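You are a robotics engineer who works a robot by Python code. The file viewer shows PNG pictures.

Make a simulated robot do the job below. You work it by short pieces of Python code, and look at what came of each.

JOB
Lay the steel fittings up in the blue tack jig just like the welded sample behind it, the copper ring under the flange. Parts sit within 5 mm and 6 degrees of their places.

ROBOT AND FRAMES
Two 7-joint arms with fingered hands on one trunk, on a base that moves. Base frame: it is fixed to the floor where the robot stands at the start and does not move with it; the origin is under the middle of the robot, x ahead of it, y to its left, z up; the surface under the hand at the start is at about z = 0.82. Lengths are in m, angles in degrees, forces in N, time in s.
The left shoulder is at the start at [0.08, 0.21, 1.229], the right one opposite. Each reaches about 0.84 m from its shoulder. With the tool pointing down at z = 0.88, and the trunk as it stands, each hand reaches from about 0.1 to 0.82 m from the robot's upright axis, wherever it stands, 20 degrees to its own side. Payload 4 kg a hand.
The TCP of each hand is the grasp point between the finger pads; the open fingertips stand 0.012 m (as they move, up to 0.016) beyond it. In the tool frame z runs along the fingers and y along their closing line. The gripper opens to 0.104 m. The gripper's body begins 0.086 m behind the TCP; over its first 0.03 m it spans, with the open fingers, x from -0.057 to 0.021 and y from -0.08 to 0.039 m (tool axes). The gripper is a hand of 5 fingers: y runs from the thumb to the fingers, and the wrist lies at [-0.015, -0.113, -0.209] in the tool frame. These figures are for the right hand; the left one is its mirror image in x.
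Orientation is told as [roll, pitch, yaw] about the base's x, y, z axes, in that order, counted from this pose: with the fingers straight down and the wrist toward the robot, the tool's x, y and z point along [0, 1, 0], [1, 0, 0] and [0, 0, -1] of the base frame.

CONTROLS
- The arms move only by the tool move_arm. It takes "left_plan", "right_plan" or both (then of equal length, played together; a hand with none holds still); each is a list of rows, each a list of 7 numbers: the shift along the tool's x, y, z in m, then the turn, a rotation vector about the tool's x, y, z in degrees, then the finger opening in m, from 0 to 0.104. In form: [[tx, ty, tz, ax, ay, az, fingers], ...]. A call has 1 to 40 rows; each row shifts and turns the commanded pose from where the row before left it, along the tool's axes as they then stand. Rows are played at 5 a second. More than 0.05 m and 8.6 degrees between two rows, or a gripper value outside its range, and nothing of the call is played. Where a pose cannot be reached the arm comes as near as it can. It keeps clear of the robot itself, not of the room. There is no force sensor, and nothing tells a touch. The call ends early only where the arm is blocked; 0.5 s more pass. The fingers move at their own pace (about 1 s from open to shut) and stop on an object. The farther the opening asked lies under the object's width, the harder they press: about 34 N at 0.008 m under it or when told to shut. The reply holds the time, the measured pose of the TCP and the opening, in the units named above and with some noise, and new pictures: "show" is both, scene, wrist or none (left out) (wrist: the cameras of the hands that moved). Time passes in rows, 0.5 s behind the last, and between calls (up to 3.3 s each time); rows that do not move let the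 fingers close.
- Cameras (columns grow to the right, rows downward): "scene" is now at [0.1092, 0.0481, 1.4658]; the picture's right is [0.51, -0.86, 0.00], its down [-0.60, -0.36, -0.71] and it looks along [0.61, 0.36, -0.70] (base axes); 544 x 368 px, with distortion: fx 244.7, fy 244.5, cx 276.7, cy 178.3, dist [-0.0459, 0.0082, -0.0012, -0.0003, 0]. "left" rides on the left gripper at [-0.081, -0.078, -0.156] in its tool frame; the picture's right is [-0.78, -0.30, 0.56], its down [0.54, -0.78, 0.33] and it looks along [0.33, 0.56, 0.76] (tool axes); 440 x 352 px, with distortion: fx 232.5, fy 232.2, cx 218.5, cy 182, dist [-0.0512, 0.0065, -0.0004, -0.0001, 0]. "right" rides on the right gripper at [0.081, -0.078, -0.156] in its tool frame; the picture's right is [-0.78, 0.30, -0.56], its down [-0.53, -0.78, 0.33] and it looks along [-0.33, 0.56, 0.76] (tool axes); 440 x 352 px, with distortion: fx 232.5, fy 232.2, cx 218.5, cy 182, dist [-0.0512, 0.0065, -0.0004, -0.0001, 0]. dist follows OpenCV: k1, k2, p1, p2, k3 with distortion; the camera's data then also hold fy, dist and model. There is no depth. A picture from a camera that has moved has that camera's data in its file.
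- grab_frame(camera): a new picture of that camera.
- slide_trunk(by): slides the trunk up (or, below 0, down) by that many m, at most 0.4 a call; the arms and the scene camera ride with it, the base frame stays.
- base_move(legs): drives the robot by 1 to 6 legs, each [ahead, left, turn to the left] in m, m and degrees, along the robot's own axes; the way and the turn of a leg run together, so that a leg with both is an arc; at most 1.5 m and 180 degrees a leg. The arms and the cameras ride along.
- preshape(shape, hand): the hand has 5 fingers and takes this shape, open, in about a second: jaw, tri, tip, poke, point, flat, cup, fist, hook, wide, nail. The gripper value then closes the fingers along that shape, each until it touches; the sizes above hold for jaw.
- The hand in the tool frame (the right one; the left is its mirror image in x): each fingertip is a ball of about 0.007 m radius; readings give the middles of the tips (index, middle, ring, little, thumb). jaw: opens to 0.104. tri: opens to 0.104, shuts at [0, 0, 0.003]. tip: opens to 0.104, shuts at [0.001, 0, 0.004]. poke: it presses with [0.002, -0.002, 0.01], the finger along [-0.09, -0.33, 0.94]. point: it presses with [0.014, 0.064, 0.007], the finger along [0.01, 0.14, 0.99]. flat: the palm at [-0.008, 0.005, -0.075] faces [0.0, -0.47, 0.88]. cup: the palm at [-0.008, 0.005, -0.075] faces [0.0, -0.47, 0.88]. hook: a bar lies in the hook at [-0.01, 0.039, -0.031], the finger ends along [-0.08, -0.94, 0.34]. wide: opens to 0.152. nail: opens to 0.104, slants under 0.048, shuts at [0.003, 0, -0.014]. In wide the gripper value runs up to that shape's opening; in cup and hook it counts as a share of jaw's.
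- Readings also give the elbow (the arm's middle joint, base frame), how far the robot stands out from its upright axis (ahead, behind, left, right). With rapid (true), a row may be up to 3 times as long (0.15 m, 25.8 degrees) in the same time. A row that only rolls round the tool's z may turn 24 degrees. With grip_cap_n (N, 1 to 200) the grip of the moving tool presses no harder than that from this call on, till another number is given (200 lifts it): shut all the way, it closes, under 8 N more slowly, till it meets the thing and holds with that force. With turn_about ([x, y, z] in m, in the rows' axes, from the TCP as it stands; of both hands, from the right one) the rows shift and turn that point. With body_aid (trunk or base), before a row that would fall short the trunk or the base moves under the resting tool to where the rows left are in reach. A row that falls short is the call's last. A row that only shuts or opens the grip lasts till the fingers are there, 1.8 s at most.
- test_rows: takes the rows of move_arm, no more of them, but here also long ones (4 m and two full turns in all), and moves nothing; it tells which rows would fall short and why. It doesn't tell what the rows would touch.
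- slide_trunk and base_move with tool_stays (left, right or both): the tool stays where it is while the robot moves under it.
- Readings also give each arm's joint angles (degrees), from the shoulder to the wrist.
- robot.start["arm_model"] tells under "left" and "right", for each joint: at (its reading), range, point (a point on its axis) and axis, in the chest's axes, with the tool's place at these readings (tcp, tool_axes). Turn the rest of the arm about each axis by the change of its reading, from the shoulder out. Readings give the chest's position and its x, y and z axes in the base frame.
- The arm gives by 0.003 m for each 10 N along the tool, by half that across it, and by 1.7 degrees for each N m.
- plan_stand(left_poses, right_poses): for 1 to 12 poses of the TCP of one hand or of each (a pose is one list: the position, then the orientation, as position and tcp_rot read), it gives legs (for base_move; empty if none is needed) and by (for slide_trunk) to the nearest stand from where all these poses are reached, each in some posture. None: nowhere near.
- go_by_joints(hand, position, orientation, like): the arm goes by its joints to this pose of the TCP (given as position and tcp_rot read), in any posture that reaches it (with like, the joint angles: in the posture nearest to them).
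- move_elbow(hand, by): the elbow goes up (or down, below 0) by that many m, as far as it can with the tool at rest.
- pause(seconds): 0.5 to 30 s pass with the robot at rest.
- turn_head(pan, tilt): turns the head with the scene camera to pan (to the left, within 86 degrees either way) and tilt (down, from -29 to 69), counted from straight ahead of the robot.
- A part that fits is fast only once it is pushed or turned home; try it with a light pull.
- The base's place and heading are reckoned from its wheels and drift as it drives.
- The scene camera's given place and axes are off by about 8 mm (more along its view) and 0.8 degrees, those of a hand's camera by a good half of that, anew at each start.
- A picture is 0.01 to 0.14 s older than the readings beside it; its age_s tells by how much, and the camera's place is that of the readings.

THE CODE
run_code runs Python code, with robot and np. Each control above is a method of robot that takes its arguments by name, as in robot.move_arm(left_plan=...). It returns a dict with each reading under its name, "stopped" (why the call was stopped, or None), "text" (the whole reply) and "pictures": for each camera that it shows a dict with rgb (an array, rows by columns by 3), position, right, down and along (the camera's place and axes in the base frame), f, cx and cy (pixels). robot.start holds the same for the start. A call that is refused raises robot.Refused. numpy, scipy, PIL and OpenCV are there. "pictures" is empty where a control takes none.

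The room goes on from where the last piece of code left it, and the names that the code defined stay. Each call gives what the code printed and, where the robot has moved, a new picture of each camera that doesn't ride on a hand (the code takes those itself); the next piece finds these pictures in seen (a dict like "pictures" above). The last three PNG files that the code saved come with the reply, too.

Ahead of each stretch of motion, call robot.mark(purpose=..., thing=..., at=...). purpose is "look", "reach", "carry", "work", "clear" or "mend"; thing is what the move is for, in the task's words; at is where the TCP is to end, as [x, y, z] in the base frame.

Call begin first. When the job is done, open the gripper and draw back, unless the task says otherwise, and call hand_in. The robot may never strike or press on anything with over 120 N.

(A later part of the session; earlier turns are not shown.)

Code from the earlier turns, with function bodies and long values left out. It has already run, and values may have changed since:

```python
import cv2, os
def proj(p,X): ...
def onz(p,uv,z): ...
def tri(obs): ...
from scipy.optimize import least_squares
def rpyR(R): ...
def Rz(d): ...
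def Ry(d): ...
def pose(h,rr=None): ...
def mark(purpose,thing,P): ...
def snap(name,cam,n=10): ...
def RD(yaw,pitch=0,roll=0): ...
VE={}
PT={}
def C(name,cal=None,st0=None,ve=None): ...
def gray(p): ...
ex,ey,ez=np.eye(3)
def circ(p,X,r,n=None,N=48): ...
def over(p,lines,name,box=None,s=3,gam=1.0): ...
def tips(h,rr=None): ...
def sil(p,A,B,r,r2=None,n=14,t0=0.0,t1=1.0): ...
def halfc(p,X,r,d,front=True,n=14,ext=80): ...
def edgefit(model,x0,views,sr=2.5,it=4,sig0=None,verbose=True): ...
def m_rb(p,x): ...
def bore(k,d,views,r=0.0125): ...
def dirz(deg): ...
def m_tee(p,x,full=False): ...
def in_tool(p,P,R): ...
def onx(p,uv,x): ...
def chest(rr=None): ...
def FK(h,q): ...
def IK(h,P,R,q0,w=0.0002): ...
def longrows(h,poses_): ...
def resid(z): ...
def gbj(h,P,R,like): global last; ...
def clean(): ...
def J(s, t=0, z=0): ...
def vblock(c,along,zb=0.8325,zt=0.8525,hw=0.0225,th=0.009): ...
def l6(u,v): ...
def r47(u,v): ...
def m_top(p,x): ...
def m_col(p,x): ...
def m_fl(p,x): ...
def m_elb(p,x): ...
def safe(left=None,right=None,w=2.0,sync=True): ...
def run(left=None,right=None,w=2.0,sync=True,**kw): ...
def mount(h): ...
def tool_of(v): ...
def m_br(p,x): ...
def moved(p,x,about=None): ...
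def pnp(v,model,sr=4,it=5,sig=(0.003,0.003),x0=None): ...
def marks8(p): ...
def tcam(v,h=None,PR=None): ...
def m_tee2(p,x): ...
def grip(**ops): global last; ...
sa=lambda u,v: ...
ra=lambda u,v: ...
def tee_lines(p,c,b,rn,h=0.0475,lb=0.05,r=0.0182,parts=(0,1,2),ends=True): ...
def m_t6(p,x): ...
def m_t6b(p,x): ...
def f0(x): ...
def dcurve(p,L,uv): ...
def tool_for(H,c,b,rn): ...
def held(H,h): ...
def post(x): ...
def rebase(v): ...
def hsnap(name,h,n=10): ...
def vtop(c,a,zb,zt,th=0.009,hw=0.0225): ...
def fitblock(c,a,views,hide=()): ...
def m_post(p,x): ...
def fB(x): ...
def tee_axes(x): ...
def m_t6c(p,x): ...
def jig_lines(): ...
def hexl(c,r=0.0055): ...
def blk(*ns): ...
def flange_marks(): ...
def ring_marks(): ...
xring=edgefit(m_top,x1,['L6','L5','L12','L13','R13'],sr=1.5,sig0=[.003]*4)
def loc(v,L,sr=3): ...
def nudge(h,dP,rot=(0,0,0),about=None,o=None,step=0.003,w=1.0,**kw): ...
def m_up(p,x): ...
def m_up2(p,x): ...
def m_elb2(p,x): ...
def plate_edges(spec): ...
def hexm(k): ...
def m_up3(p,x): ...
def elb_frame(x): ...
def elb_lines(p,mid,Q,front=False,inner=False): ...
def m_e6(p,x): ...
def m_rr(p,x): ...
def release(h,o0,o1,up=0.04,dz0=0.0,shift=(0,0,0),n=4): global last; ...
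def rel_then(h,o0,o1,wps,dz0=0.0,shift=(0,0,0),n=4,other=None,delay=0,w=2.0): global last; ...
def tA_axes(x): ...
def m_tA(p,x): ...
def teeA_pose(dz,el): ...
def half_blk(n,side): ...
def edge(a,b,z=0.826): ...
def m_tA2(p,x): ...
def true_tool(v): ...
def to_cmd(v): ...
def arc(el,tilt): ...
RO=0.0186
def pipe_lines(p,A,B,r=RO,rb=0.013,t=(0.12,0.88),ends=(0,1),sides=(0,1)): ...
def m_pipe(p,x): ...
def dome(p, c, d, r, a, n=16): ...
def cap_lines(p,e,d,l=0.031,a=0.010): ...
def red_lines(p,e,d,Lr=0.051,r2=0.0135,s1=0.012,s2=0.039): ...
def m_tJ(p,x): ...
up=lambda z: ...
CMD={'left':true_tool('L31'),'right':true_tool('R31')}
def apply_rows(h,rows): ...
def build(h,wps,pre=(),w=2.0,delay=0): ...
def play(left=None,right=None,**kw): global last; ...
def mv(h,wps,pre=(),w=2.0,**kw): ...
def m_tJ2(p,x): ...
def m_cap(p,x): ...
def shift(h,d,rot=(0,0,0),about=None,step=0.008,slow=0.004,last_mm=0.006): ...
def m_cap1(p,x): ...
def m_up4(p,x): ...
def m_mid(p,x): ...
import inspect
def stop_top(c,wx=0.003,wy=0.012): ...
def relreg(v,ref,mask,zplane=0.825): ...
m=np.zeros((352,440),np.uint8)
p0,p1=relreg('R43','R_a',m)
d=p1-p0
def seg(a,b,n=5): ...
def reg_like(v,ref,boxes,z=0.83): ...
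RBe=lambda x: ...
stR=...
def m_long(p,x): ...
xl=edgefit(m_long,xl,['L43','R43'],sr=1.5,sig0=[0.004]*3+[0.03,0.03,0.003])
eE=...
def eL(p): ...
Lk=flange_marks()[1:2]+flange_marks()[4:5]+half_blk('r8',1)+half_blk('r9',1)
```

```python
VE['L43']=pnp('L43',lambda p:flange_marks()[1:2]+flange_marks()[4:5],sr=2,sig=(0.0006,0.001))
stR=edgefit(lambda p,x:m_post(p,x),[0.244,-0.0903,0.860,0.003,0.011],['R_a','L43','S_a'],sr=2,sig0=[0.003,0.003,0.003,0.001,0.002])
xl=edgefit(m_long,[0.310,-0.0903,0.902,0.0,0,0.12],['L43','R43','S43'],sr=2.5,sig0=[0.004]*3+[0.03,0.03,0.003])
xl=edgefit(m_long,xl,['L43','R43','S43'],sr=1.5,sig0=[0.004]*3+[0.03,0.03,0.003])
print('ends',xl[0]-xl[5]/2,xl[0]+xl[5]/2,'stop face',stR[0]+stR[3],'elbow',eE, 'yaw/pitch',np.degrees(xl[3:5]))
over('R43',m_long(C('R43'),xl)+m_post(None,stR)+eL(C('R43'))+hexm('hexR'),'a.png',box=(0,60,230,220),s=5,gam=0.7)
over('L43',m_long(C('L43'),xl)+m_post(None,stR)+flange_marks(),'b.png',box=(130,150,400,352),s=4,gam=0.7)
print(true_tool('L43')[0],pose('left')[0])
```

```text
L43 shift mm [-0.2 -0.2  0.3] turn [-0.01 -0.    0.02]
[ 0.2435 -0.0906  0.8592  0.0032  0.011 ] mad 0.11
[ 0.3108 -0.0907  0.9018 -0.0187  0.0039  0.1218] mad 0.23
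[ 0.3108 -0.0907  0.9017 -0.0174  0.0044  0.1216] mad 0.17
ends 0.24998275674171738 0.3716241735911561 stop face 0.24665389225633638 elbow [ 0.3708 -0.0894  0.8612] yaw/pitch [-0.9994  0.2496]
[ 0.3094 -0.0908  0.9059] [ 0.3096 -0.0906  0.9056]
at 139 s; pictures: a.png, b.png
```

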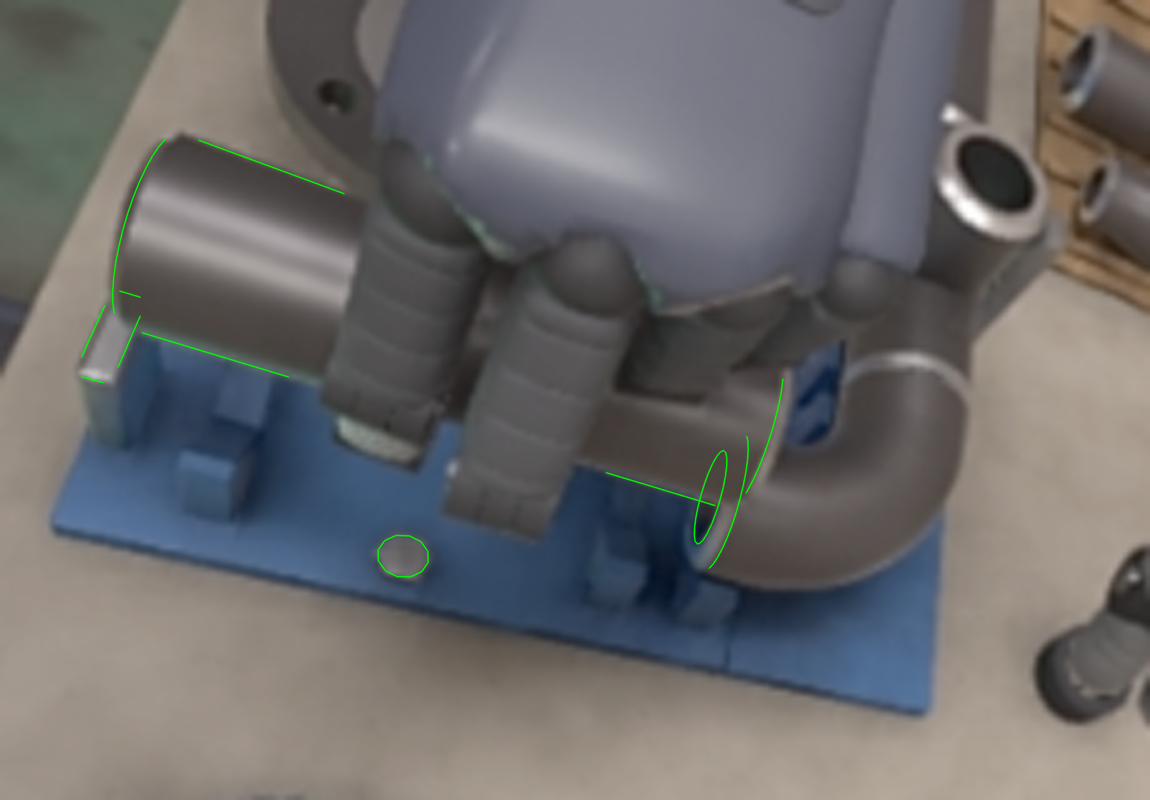

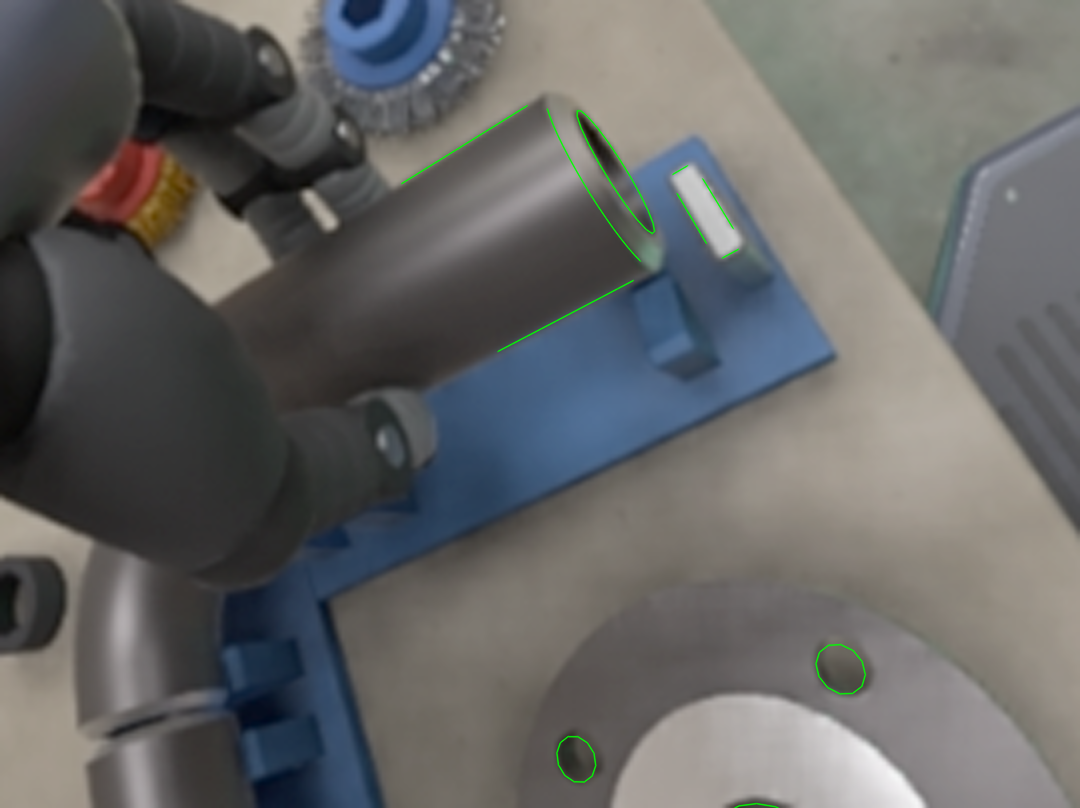

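```python
mark('carry','long pipe',CMD['left'][0]+[-0.002,0.0007,-0.040])
shift('left',np.array([-0.002,0.0007,-0.040]),rot=(0,-0.2,1.3),about=xl[:3])
print(tips('left'))
hsnap('L44','left',10); hsnap('R44','right',10); snap('S44','scene',10)
reg_like('R44','R_a',[(0,165,195,320),(205,60,300,140),(370,120,400,200),(235,300,280,350)])
VE['L44']=pnp('L44',lambda p:flange_marks()[1:2]+m_post(None,stR),sr=2,sig=(0.0006,0.001))
xl2=edgefit(m_long,[0.309,-0.09,0.862,0.005,0,0.1215],['L44','R44','S44'],sr=2,sig0=[0.004]*3+[0.03,0.03,0.003])
over('R44',m_long(C('R44'),xl2)+m_post(None,stR)+hexm('hexR'),'a.png',box=(0,60,230,220),s=5,gam=0.7)
over('L44',m_long(C('L44'),xl2)+m_post(None,stR)+flange_marks(),'b.png',box=(130,150,400,352),s=4,gam=0.7)
```

```text
left t 141.0 at [ 0.3075 -0.0895  0.8723] [  0.2   0.  -88.7] err [-1.7 -0.4  5.8] [ 0.   0.  -0.3] open 0.0271 q [  5.  17. -51. 105.  36. -85. -34.]
[[ 0.2992 -0.1111  0.8679]
 [ 0.3176 -0.1119  0.8686]
 [ 0.3317 -0.0845  0.9385]
 [ 0.3435 -0.0824  0.9421]
 [ 0.3077 -0.0667  0.869 ]]
R44 111 [ 1.2 -0.4  1.3  0.4  1.7  0.6] 0.061357184890187
L44 shift mm [-0.3 -1.4  0.8] turn [-0.02  0.01  0.03]
[ 0.3093 -0.091   0.8608  0.0376  0.0194  0.1229] mad 0.39
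at 141 s; pictures: scene, a.png, b.png
```

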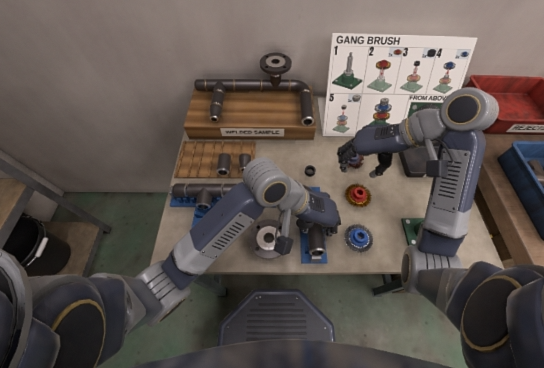

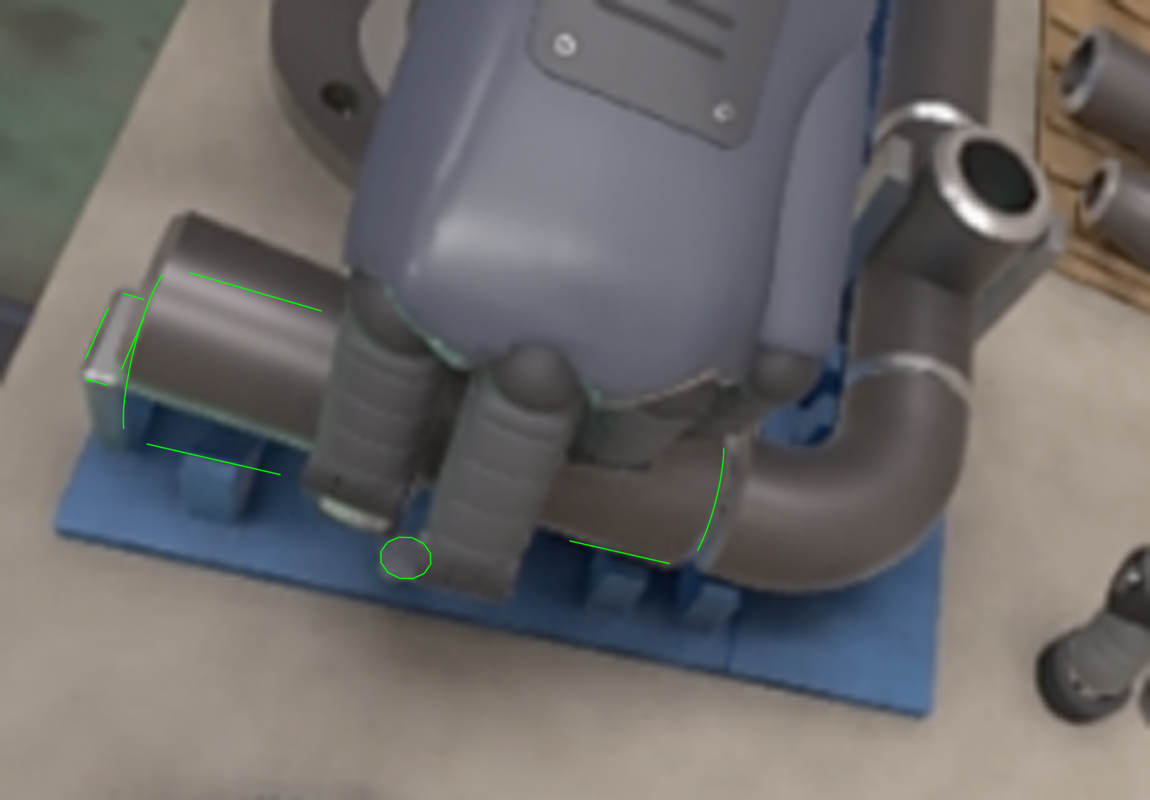

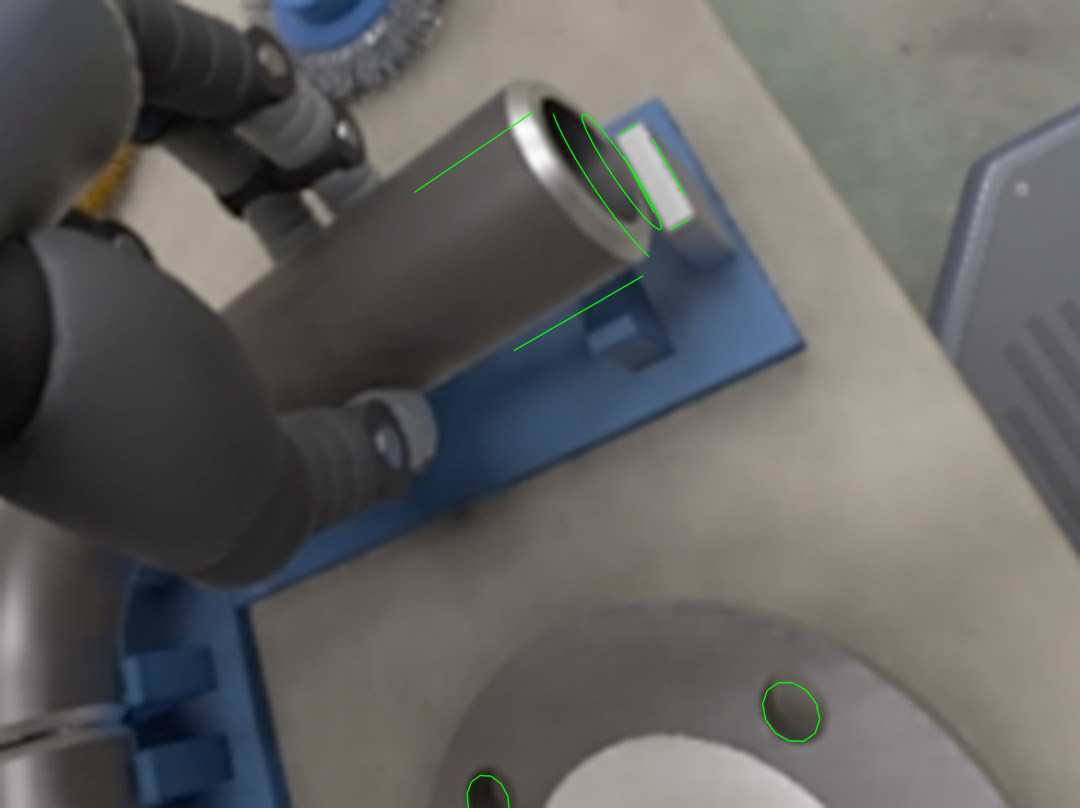

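```python
xl2=edgefit(m_long,[0.3085,-0.0897,0.869,0.005,0.15,0.1215],['L44','R44','S44'],sr=3,sig0=[0.004]*3+[0.03,0.05,0.002])
xl2=edgefit(m_long,xl2,['L44','R44','S44'],sr=1.5,sig0=[0.004]*3+[0.03,0.05,0.002])
def axl(x):
    d=Rz(np.degrees(x[3]))@Ry(np.degrees(x[4]))@ex; return x[:3]-x[5]/2*d,x[:3]+x[5]/2*d,d
A,B,d=axl(xl2); n=np.cross(d,ey); print(A,B,np.degrees(xl2[3:5]),'front bottom',A-RO*n,'rear top',B+RO*n)
eE2=edgefit(lambda p,x:[halfc(p,x[:3]+0.0033*ex,RO,ex,ext=50)],[0.3708,-0.0894,0.8612],['R44'],sr=2,sig0=[0.003,0.0003,0.0003])
over('R44',m_long(C('R44'),xl2)+m_post(None,stR)+eL(C('R44')),'a.png',box=(0,80,200,200),s=6,gam=0.7)
over('L44',m_long(C('L44'),xl2)+m_post(None,stR),'b.png',box=(220,150,340,260),s=8,gam=0.7)
over('R44',[],'c.png',box=(0,80,200,200),s=6,gam=0.7)
```

```text
[ 0.3087 -0.0907  0.8697 -0.0067  0.1565  0.1207] mad 0.24
[ 0.3086 -0.0907  0.8696 -0.0048  0.1548  0.1204] mad 0.15
[ 0.2492 -0.0904  0.8789] [ 0.3681 -0.091   0.8603] [-0.2778  8.8713] front bottom [ 0.2463 -0.0904  0.8605] rear top [ 0.371  -0.091   0.8787]
[ 0.3704 -0.0893  0.8612] mad 0.07
at 141 s; pictures: a.png, b.png, c.png
```

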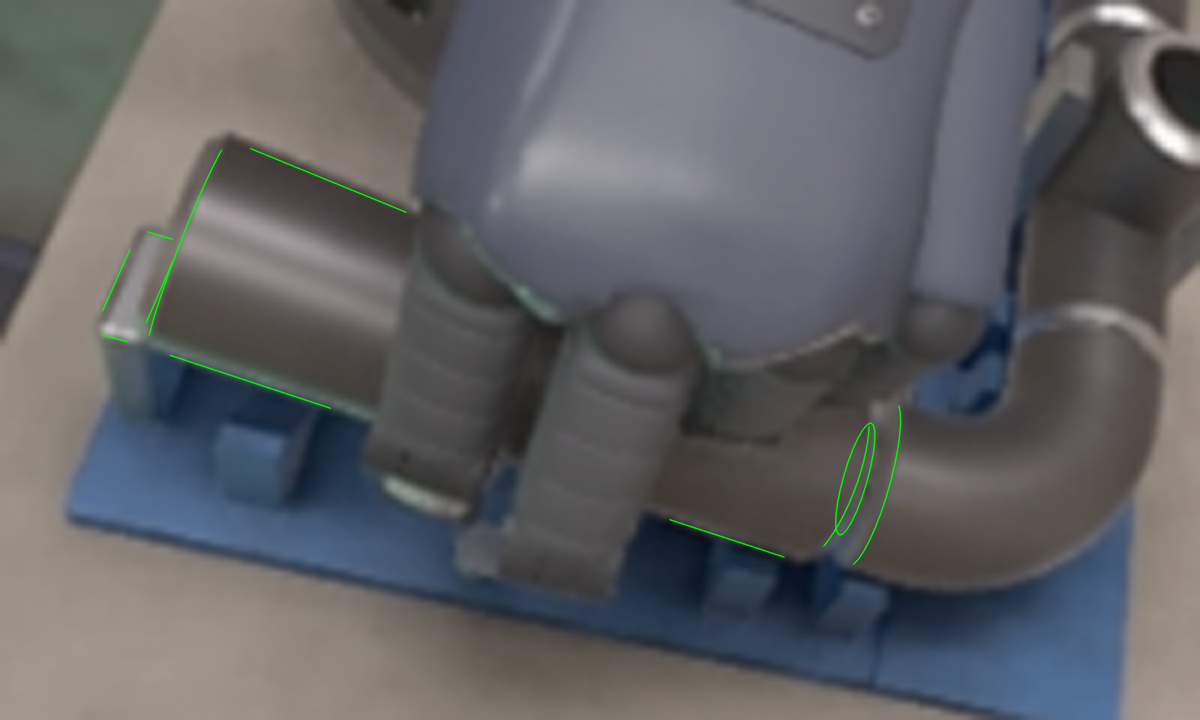

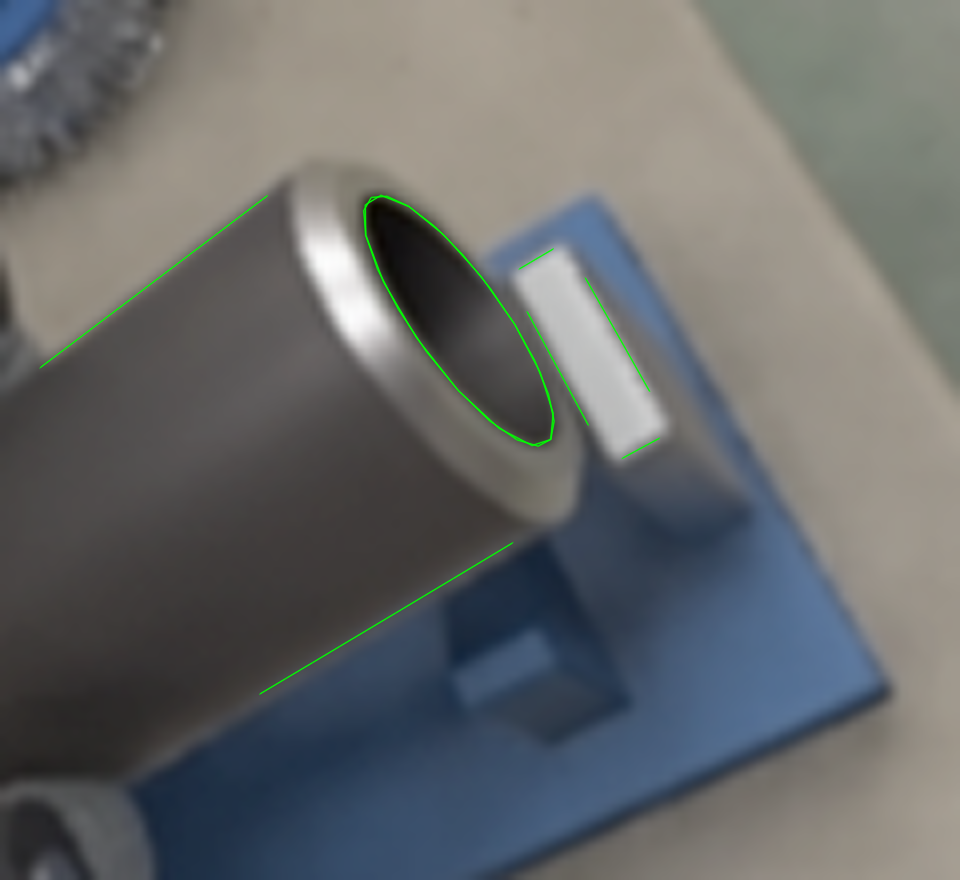

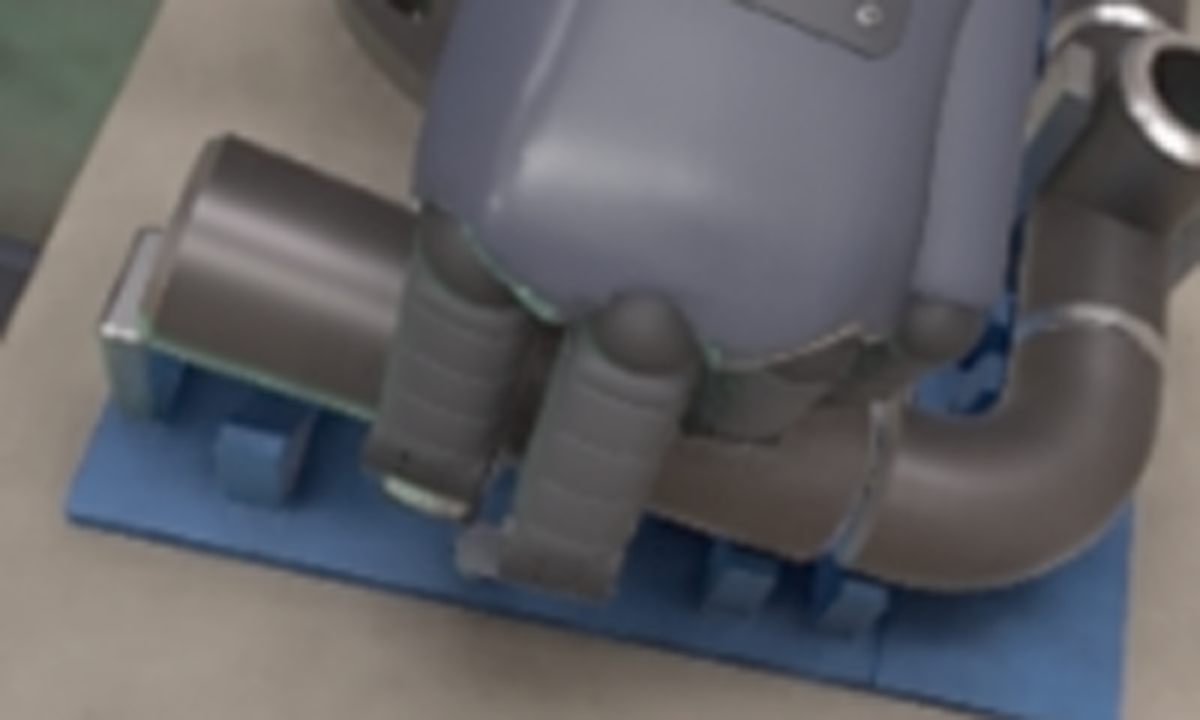

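```python
P,R=pose('left'); Q=Rz(0.3)@Ry(-np.degrees(xl2[4]))@Rz(-np.degrees(xl2[3]))
cT=np.array([0.3091,-0.0902,0.8825]); Pn=cT+Q@(P-xl2[:3])+[0.0016,0.0006,0.0009]; Rn=Q@CMD['left'][1]
print(Pn,rpyR(Rn),CMD['left'][0])
P0,R0=CMD['left']
print(robot.test_rows(left_plan=longrows('left',[(Pn,Rn),(Pn-up(0.022),Rn),(Pn+up(0.08),Rn)]))['text'][:200])
mark('mend','long pipe',Pn)
mv('left',[(P0+up(0.006),R0,None,0.006),(Pn,Rn,None,0.004)],w=1.2)
print(tips('left'))
hsnap('L45','left',10); hsnap('R45','right',10); snap('S45','scene',10)
RB_=[(0,165,195,320),(205,60,300,140),(370,120,400,200),(235,300,280,350)]
reg_like('R45','R_a',RB_)
VE['L45']=pnp('L45',lambda p:flange_marks()[1:2]+m_post(None,stR),sr=2.5,sig=(0.001,0.001))
xl3=edgefit(m_long,[*cT,0.005,0,0.1205],['L45','R45','S45'],sr=3,sig0=[0.004]*3+[0.03,0.05,0.002])
xl3=edgefit(m_long,xl3,['L45','R45','S45'],sr=1.5,sig0=[0.004]*3+[0.03,0.05,0.002])
print(axl(xl3),np.degrees(xl3[3:5]))
over('R45',m_long(C('R45'),xl3)+m_post(None,stR)+eL(C('R45')),'a.png',box=(0,70,200,200),s=6,gam=0.7)
over('L45',m_long(C('L45'),xl3)+m_post(None,stR)+flange_marks(),'b.png',box=(130,150,400,352),s=4,gam=0.7)
```

```text
[ 0.3091 -0.0884  0.8859] [  9.0666  -0.2928 -87.8452] [ 0.3092 -0.0891  0.8665]
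every row is in reach
left fingertips at the last pose, as now bent (base frame): [[0.546, 0.386, 0.954], [0.563, 0.393, 0.957], [0.555, 0.42, 1.029], [0.564, 0.426, 1.034], [0.534, 0.431, 0.956]]
left t 142.6 at [ 0.3068 -0.0868  0.8845] [  9.    0.1 -87.8] err [-2.3  1.6 -1.4] [0.4 0.1 0. ] open 0.0262 q [  6.  13. -54. 112.  26. -83. -35.]
[[ 0.2995 -0.1103  0.8788]
 [ 0.317  -0.1077  0.8819]
 [ 0.3206 -0.082   0.9536]
 [ 0.3316 -0.0797  0.959 ]
 [ 0.3055 -0.0624  0.8809]]
R45 111 [ 1.   0.4  1.  -1.2  2.7  0.4] 0.07791822768970036
L45 shift mm [ 0.5 -1.8  0.5] turn [-0.01 -0.    0.01]
[ 0.3104 -0.0882  0.8798  0.0541 -0.0132  0.1246] mad 0.44
[ 0.3104 -0.0882  0.8798  0.0541 -0.0132  0.1246] mad 0.37
(array([ 0.2482, -0.0916,  0.879 ]), array([ 0.3726, -0.0849,  0.8806]), array([0.9984, 0.0541, 0.0132])) [ 3.0996 -0.7587]
at 143 s; pictures: scene, a.png, b.png
```

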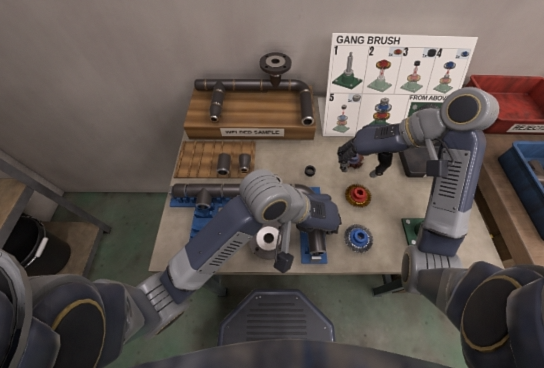

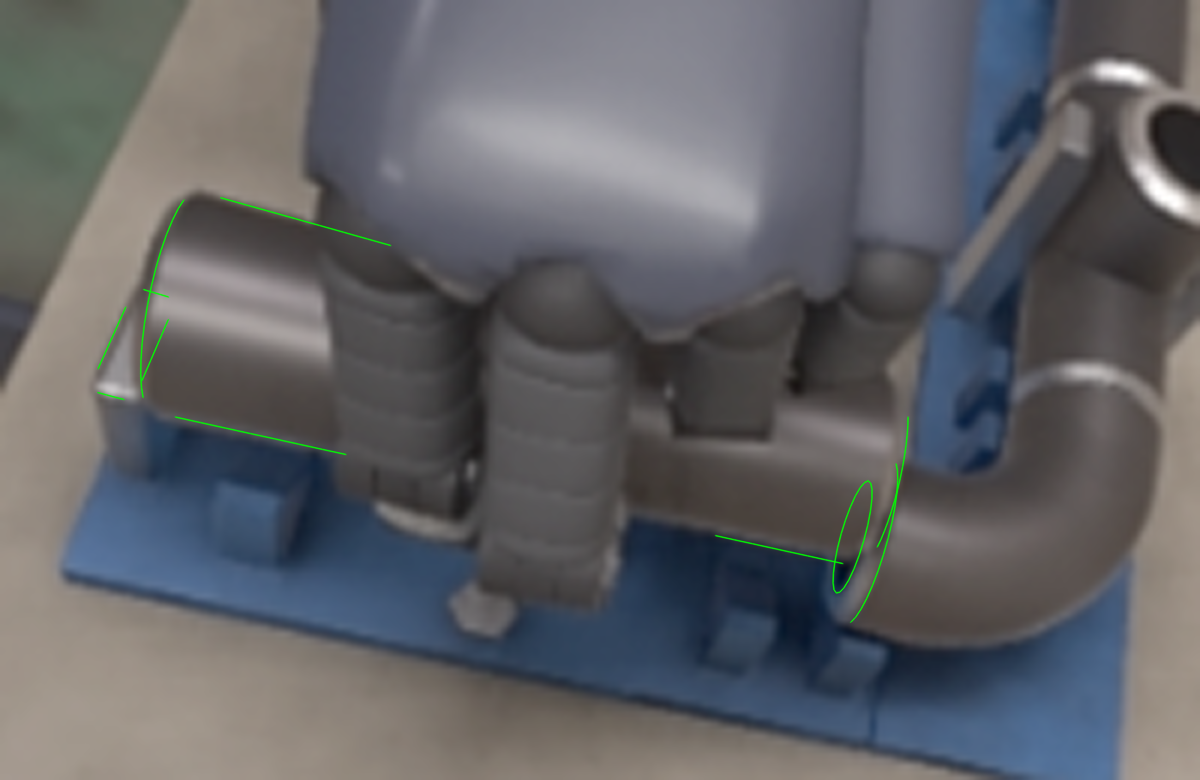

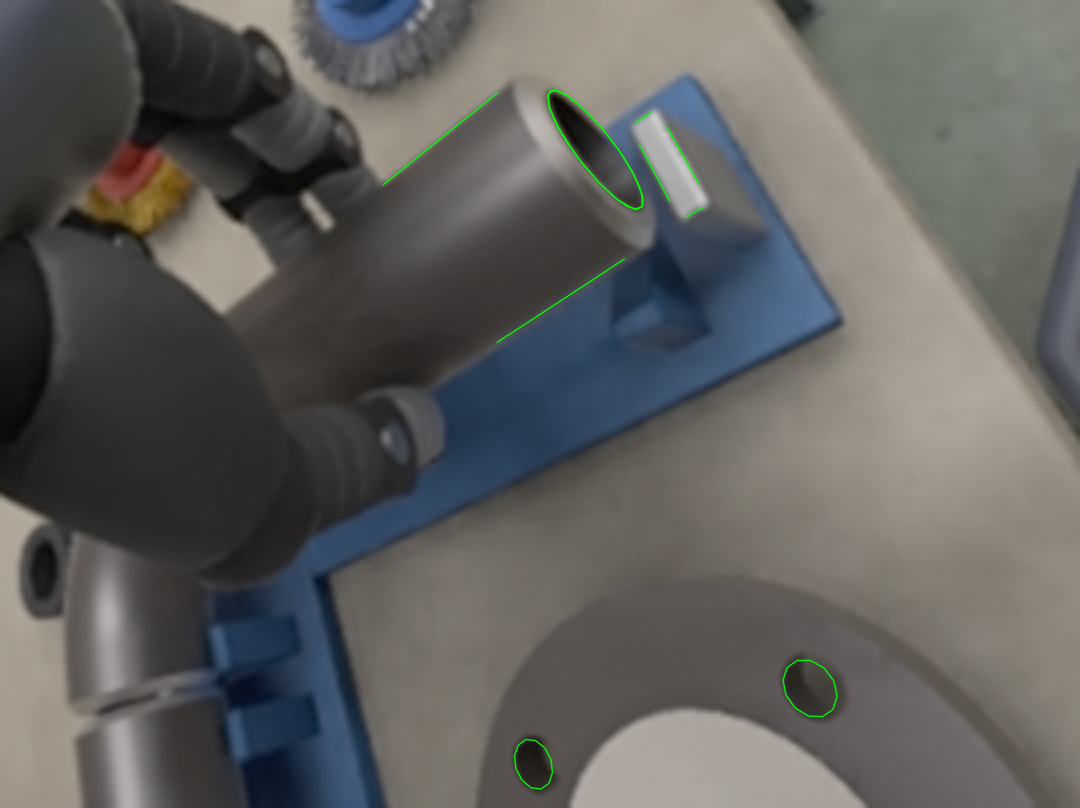

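```python
def m_long(p,x):
    A,B,d=axl(x)
    if p['cam']=='left': return pipe_lines(p,A,B,t=(0.06,0.3),ends=(0,))+[halfc(p,A+0.003*d,RO,d,ext=60)]
    if p['cam']=='right':
        s=sil(p,A,B,RO,n=8,t0=0.05,t1=0.22)+sorted(sil(p,A,B,RO,n=8,t0=0.7,t1=0.95),key=lambda l:l[0,2])[:1]
        return s+[halfc(p,A+0.003*d,RO,d,ext=60),halfc(p,B-0.003*d,RO,d,ext=45)]
    return pipe_lines(p,A,B,t=(0.06,0.3),ends=(0,))
xl3=edgefit(m_long,[0.3083,-0.0882,0.8798,0.05,-0.013,0.1204],['L45','R45','S45'],sr=1.2,sig0=[0.004]*3+[0.03,0.05,0.0005])
print(axl(xl3),np.degrees(xl3[3:5]))
dd=np.array([0.3090-xl3[0],-0.0899-xl3[1],0.0005]); print(dd)
mark('carry','long pipe',CMD['left'][0]+dd-up(0.019))
shift('left',dd,rot=(0,-np.degrees(xl3[4])*0.7,0.3-np.degrees(xl3[3])),about=xl3[:3])
hsnap('L46','left',10); hsnap('R46','right',10); snap('S46','scene',10)
reg_like('R46','R_a',RB_)
VE['L46']=pnp('L46',lambda p:flange_marks()[1:2]+flange_marks()[4:5]+m_post(None,stR),sr=2.5,sig=(0.001,0.001))
xl4=edgefit(m_long,[0.309,-0.0899,0.880,0.005,0,0.1204],['L46','R46','S46'],sr=2,sig0=[0.004]*3+[0.03,0.05,0.0005])
xl4=edgefit(m_long,xl4,['L46','R46','S46'],sr=1.2,sig0=[0.004]*3+[0.03,0.05,0.0005])
print(axl(xl4),np.degrees(xl4[3:5]))
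over('R46',m_long(C('R46'),xl4)+m_post(None,stR)+eL(C('R46')),'a.png',box=(0,70,200,200),s=6,gam=0.7)
over('L46',m_long(C('L46'),xl4)+m_post(None,stR)+flange_marks(),'b.png',box=(130,150,400,352),s=4,gam=0.7)
```

```text
[ 0.3088 -0.0883  0.8795  0.0576 -0.0099  0.1218] mad 0.22
(array([ 0.248 , -0.0918,  0.8789]), array([ 0.3696, -0.0848,  0.8801]), array([0.9983, 0.0576, 0.0099])) [ 3.3028 -0.5697]
[ 0.0002 -0.0016  0.0005]
left t 143.3 at [ 0.3069 -0.0895  0.8854] [  8.3   0.3 -90.7] err [-2.5  0.5 -1. ] [0.6 0.4 0.1] open 0.0261 q [  5.  15. -53. 110.  29. -84. -37.]
R46 113 [ 1.1  0.4  1.  -1.1  3.   0.3] 0.0725528755677658
L46 shift mm [ 0.3 -1.4 -1.6] turn [-0.   -0.   -0.01]
[ 0.3087 -0.0897  0.8797  0.007  -0.0019  0.1213] mad 0.37
[ 0.3087 -0.0897  0.8797  0.007  -0.0019  0.1213] mad 0.29
(array([ 0.248 , -0.0902,  0.8796]), array([ 0.3693, -0.0893,  0.8798]), array([1.    , 0.007 , 0.0019])) [ 0.3993 -0.107 ]
at 143 s; pictures: scene, a.png, b.png
```

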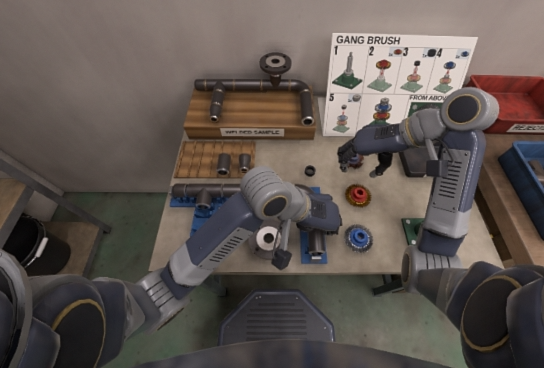

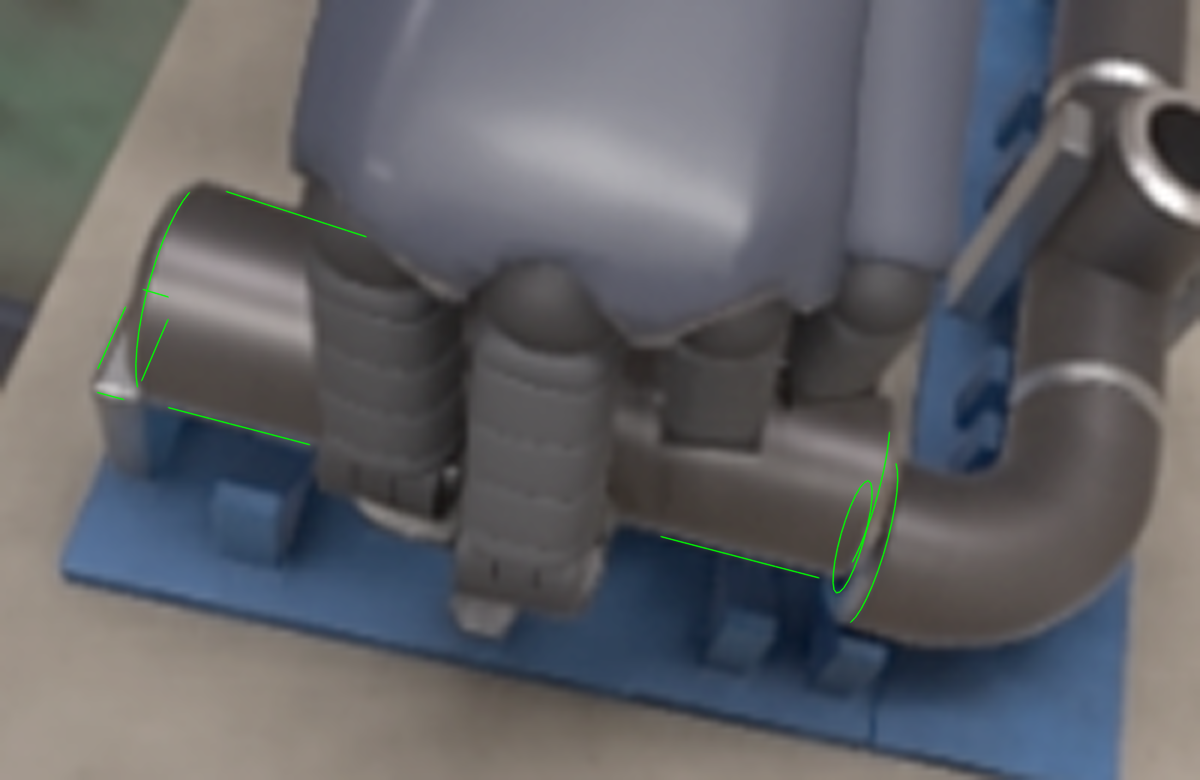

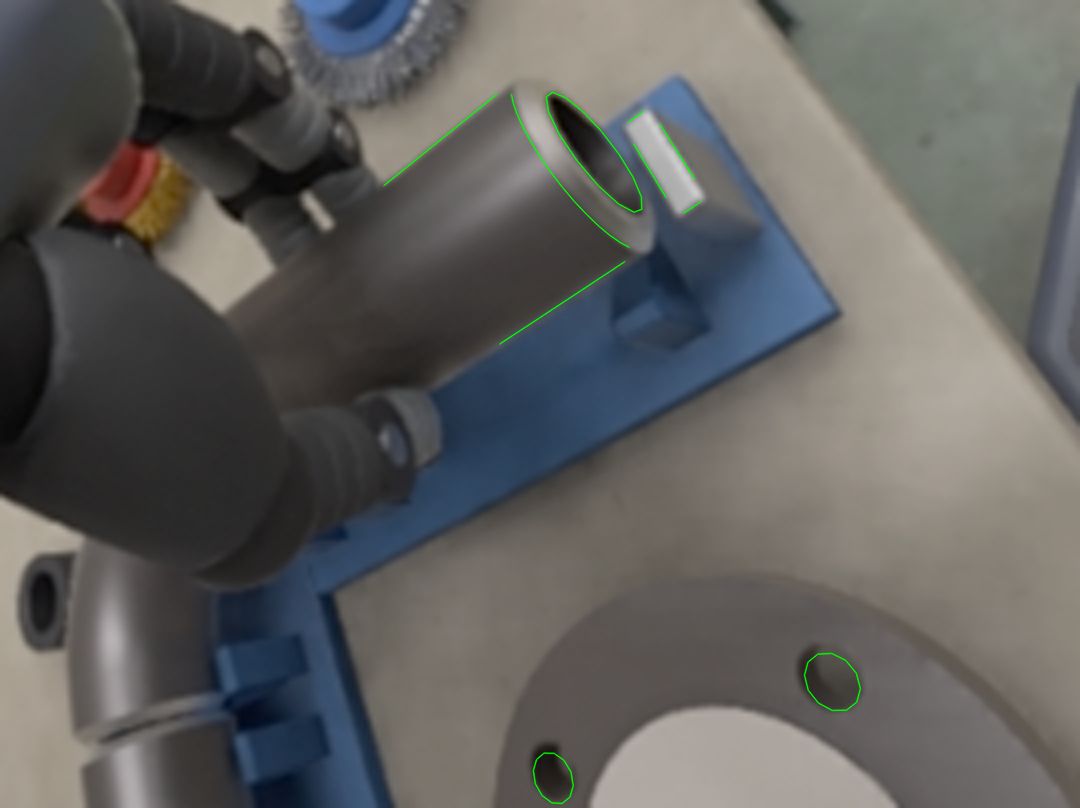

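```python
P0,R0=CMD['left']
mv('left',[(P0+[0.0009,0,-0.001],R0,None,0.002),(P0+[0.0009,0,-0.006],R0,None,0.003),(P0+[0.0007,0,-0.0185],R0,None,0.004)],w=1.2)
hsnap('L47','left',10); hsnap('R47','right',10); snap('S47','scene',10)
reg_like('R47','R_a',RB_)
VE['L47']=pnp('L47',lambda p:flange_marks()[1:2]+m_post(None,stR),sr=2.5,sig=(0.001,0.001))
xl5=edgefit(m_long,[0.3093,-0.0899,0.8615,0.005,0,0.1204],['L47','R47','S47'],sr=2,sig0=[0.004]*3+[0.03,0.05,0.0005])
print(axl(xl5),np.degrees(xl5[3:5]))
over('R47',m_long(C('R47'),xl5)+m_post(None,stR)+eL(C('R47')),'a.png',box=(0,70,200,200),s=6,gam=0.7)
over('L47',m_long(C('L47'),xl5)+m_post(None,stR)+flange_marks(),'b.png',box=(130,150,400,352),s=4,gam=0.7)
```

```text
left t 145.0 at [ 0.3083 -0.0903  0.8691] [  8.1   0.2 -90.7] err [-1.7 -0.3  1.2] [0.5 0.6 0.1] open 0.0253 q [  6.  12. -54. 108.  28. -82. -40.]
R47 111 [ 1.1  0.5  1.  -1.2  3.   0.4] 0.07579571070401414
L47 shift mm [-1.2  0.2 -0.3] turn [-0.01  0.01  0.02]
[ 0.3108 -0.0904  0.8631 -0.036  -0.0114  0.1224] mad 0.31
(array([ 0.2496, -0.0882,  0.8624]), array([ 0.3719, -0.0926,  0.8638]), array([ 0.9993, -0.0359,  0.0114])) [-2.0599 -0.6521]
at 145 s; pictures: scene, a.png, b.png
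```

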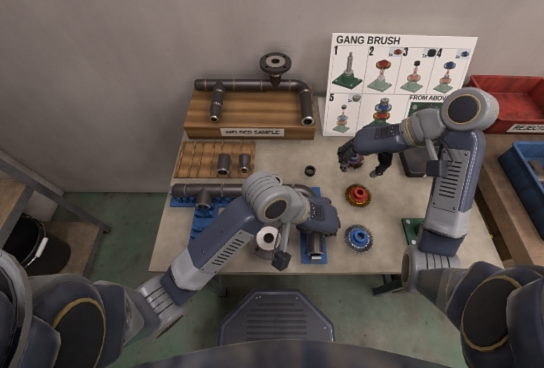

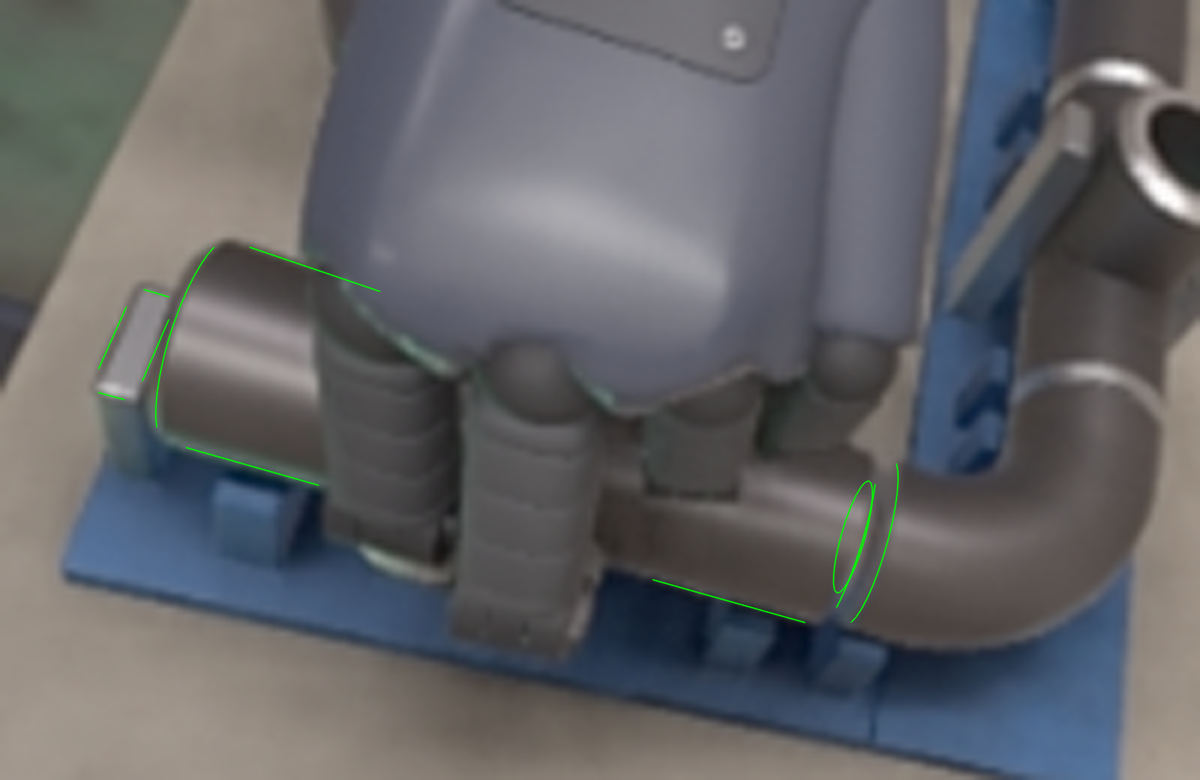

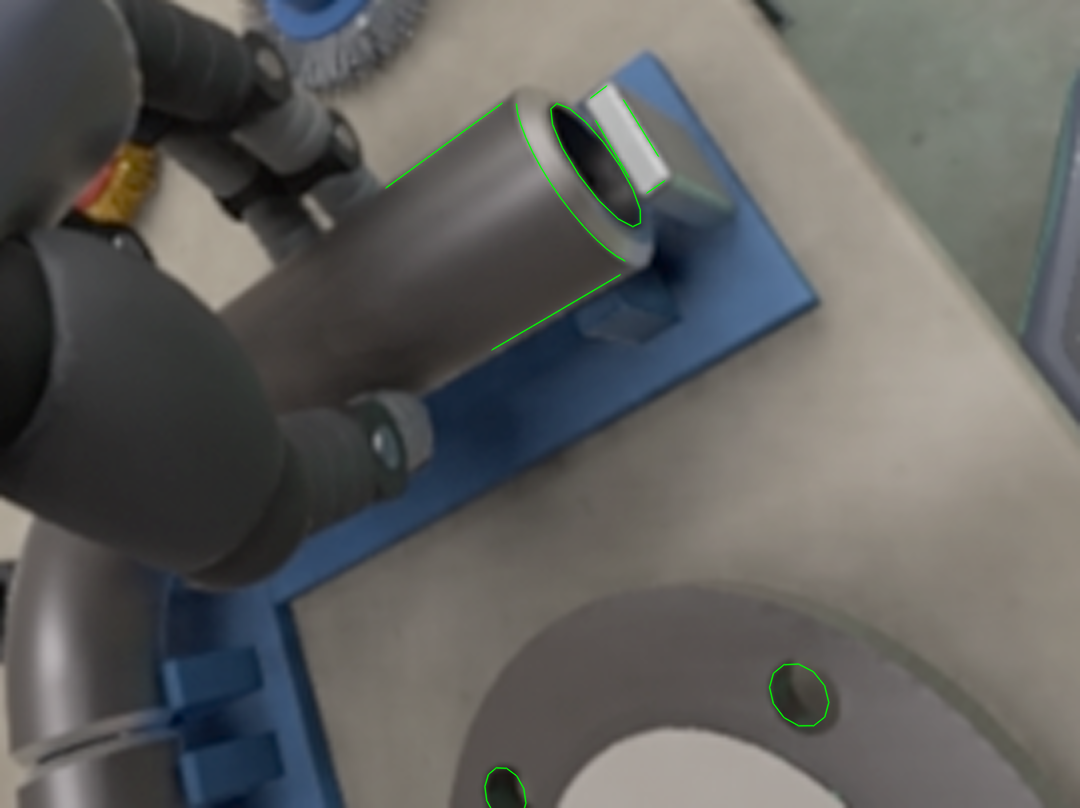

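```python
P0,R0=CMD['left']; Rr=RD(-45); gR=np.array([xring[0],xring[1],0.8495]); print(xring)
topT=np.array([0.4215,0.0086,0.911])
print(robot.test_rows(left_plan=longrows('left',[(P0+up(0.05),R0),(gR+up(0.06),Rr),(gR,Rr),(gR+up(0.11),Rr),(topT+up(0.05),Rr),(topT+up(0.012),Rr)]))['text'][:300])
mark('clear','long pipe',P0+up(0.05))
mv('left',[(P0+up(0.02),R0,None,0.012),(P0+up(0.045),R0,None,0.02)],pre=(0.03,0.038,0.046,0.046))
mark('reach','copper ring',gR)
mv('left',[(np.array([0.325,0.0,0.932]),RD(-68),0.044,0.035),(gR+up(0.062)+[-0.003,-0.015,0],Rr,0.04,0.03),(gR+up(0.038),Rr,0.04,0.012)])
hsnap('L48','left',10); hsnap('R48','right',10); snap('S48','scene',10)
reg_like('R48','R_a',[(0,195,195,320),(205,60,300,140),(370,120,400,200),(235,300,280,350)])
xl6=edgefit(lambda p,x:pipe_lines(p,*axl(x)[:2],ends=(0,)),[0.3098,-0.0899,0.8615,0.005,0,0.1204],['R48','S48'],sr=2,sig0=[0.004]*3+[0.03,0.05,0.0005])
print(axl(xl6),np.degrees(xl6[3:5]))
over('R48',pipe_lines(C('R48'),*axl(xl6)[:2])+m_post(None,stR),'a.png',box=(0,0,260,220),s=4,gam=0.7)
over('L48',ring_marks(),'b.png',s=2.5,gam=0.7)
```

```text
[0.3489 0.1144 0.8511 0.0099]
every row is in reach
left fingertips at the last pose, as now bent (base frame): [[0.627, 0.528, 0.918], [0.633, 0.543, 0.918], [0.613, 0.568, 0.988], [0.616, 0.58, 0.992], [0.587, 0.553, 0.918]]
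left t 148.6 at [ 0.3096 -0.0908  0.9124] [  8.4   0.2 -90.5] err [-0.4 -0.8 -0.5] [0.5 0.3 0.3] open 0.0456 q [  5.  20. -54. 113.  32. -88. -32.]
left t 151.1 at [0.3475 0.1147 0.8875] [  0.    0.5 -45.2] err [-1.4  0.3 -0. ] [ 0.4  0.4 -0.2] open 0.0398 q [ 32.  -8. -31. 126.  22. -93. -41.]
R48 106 [ 0.9  0.2  0.9 -0.1  1.8  0.5] 0.07835884756985934
[ 0.3113 -0.0928  0.8652 -0.0356 -0.0675  0.1204] mad 0.23
(array([ 0.2513, -0.0907,  0.8612]), array([ 0.3713, -0.0949,  0.8693]), array([ 0.9971, -0.0355,  0.0674])) [-2.0388 -3.8655]
at 151 s; pictures: scene, a.png, b.png
```

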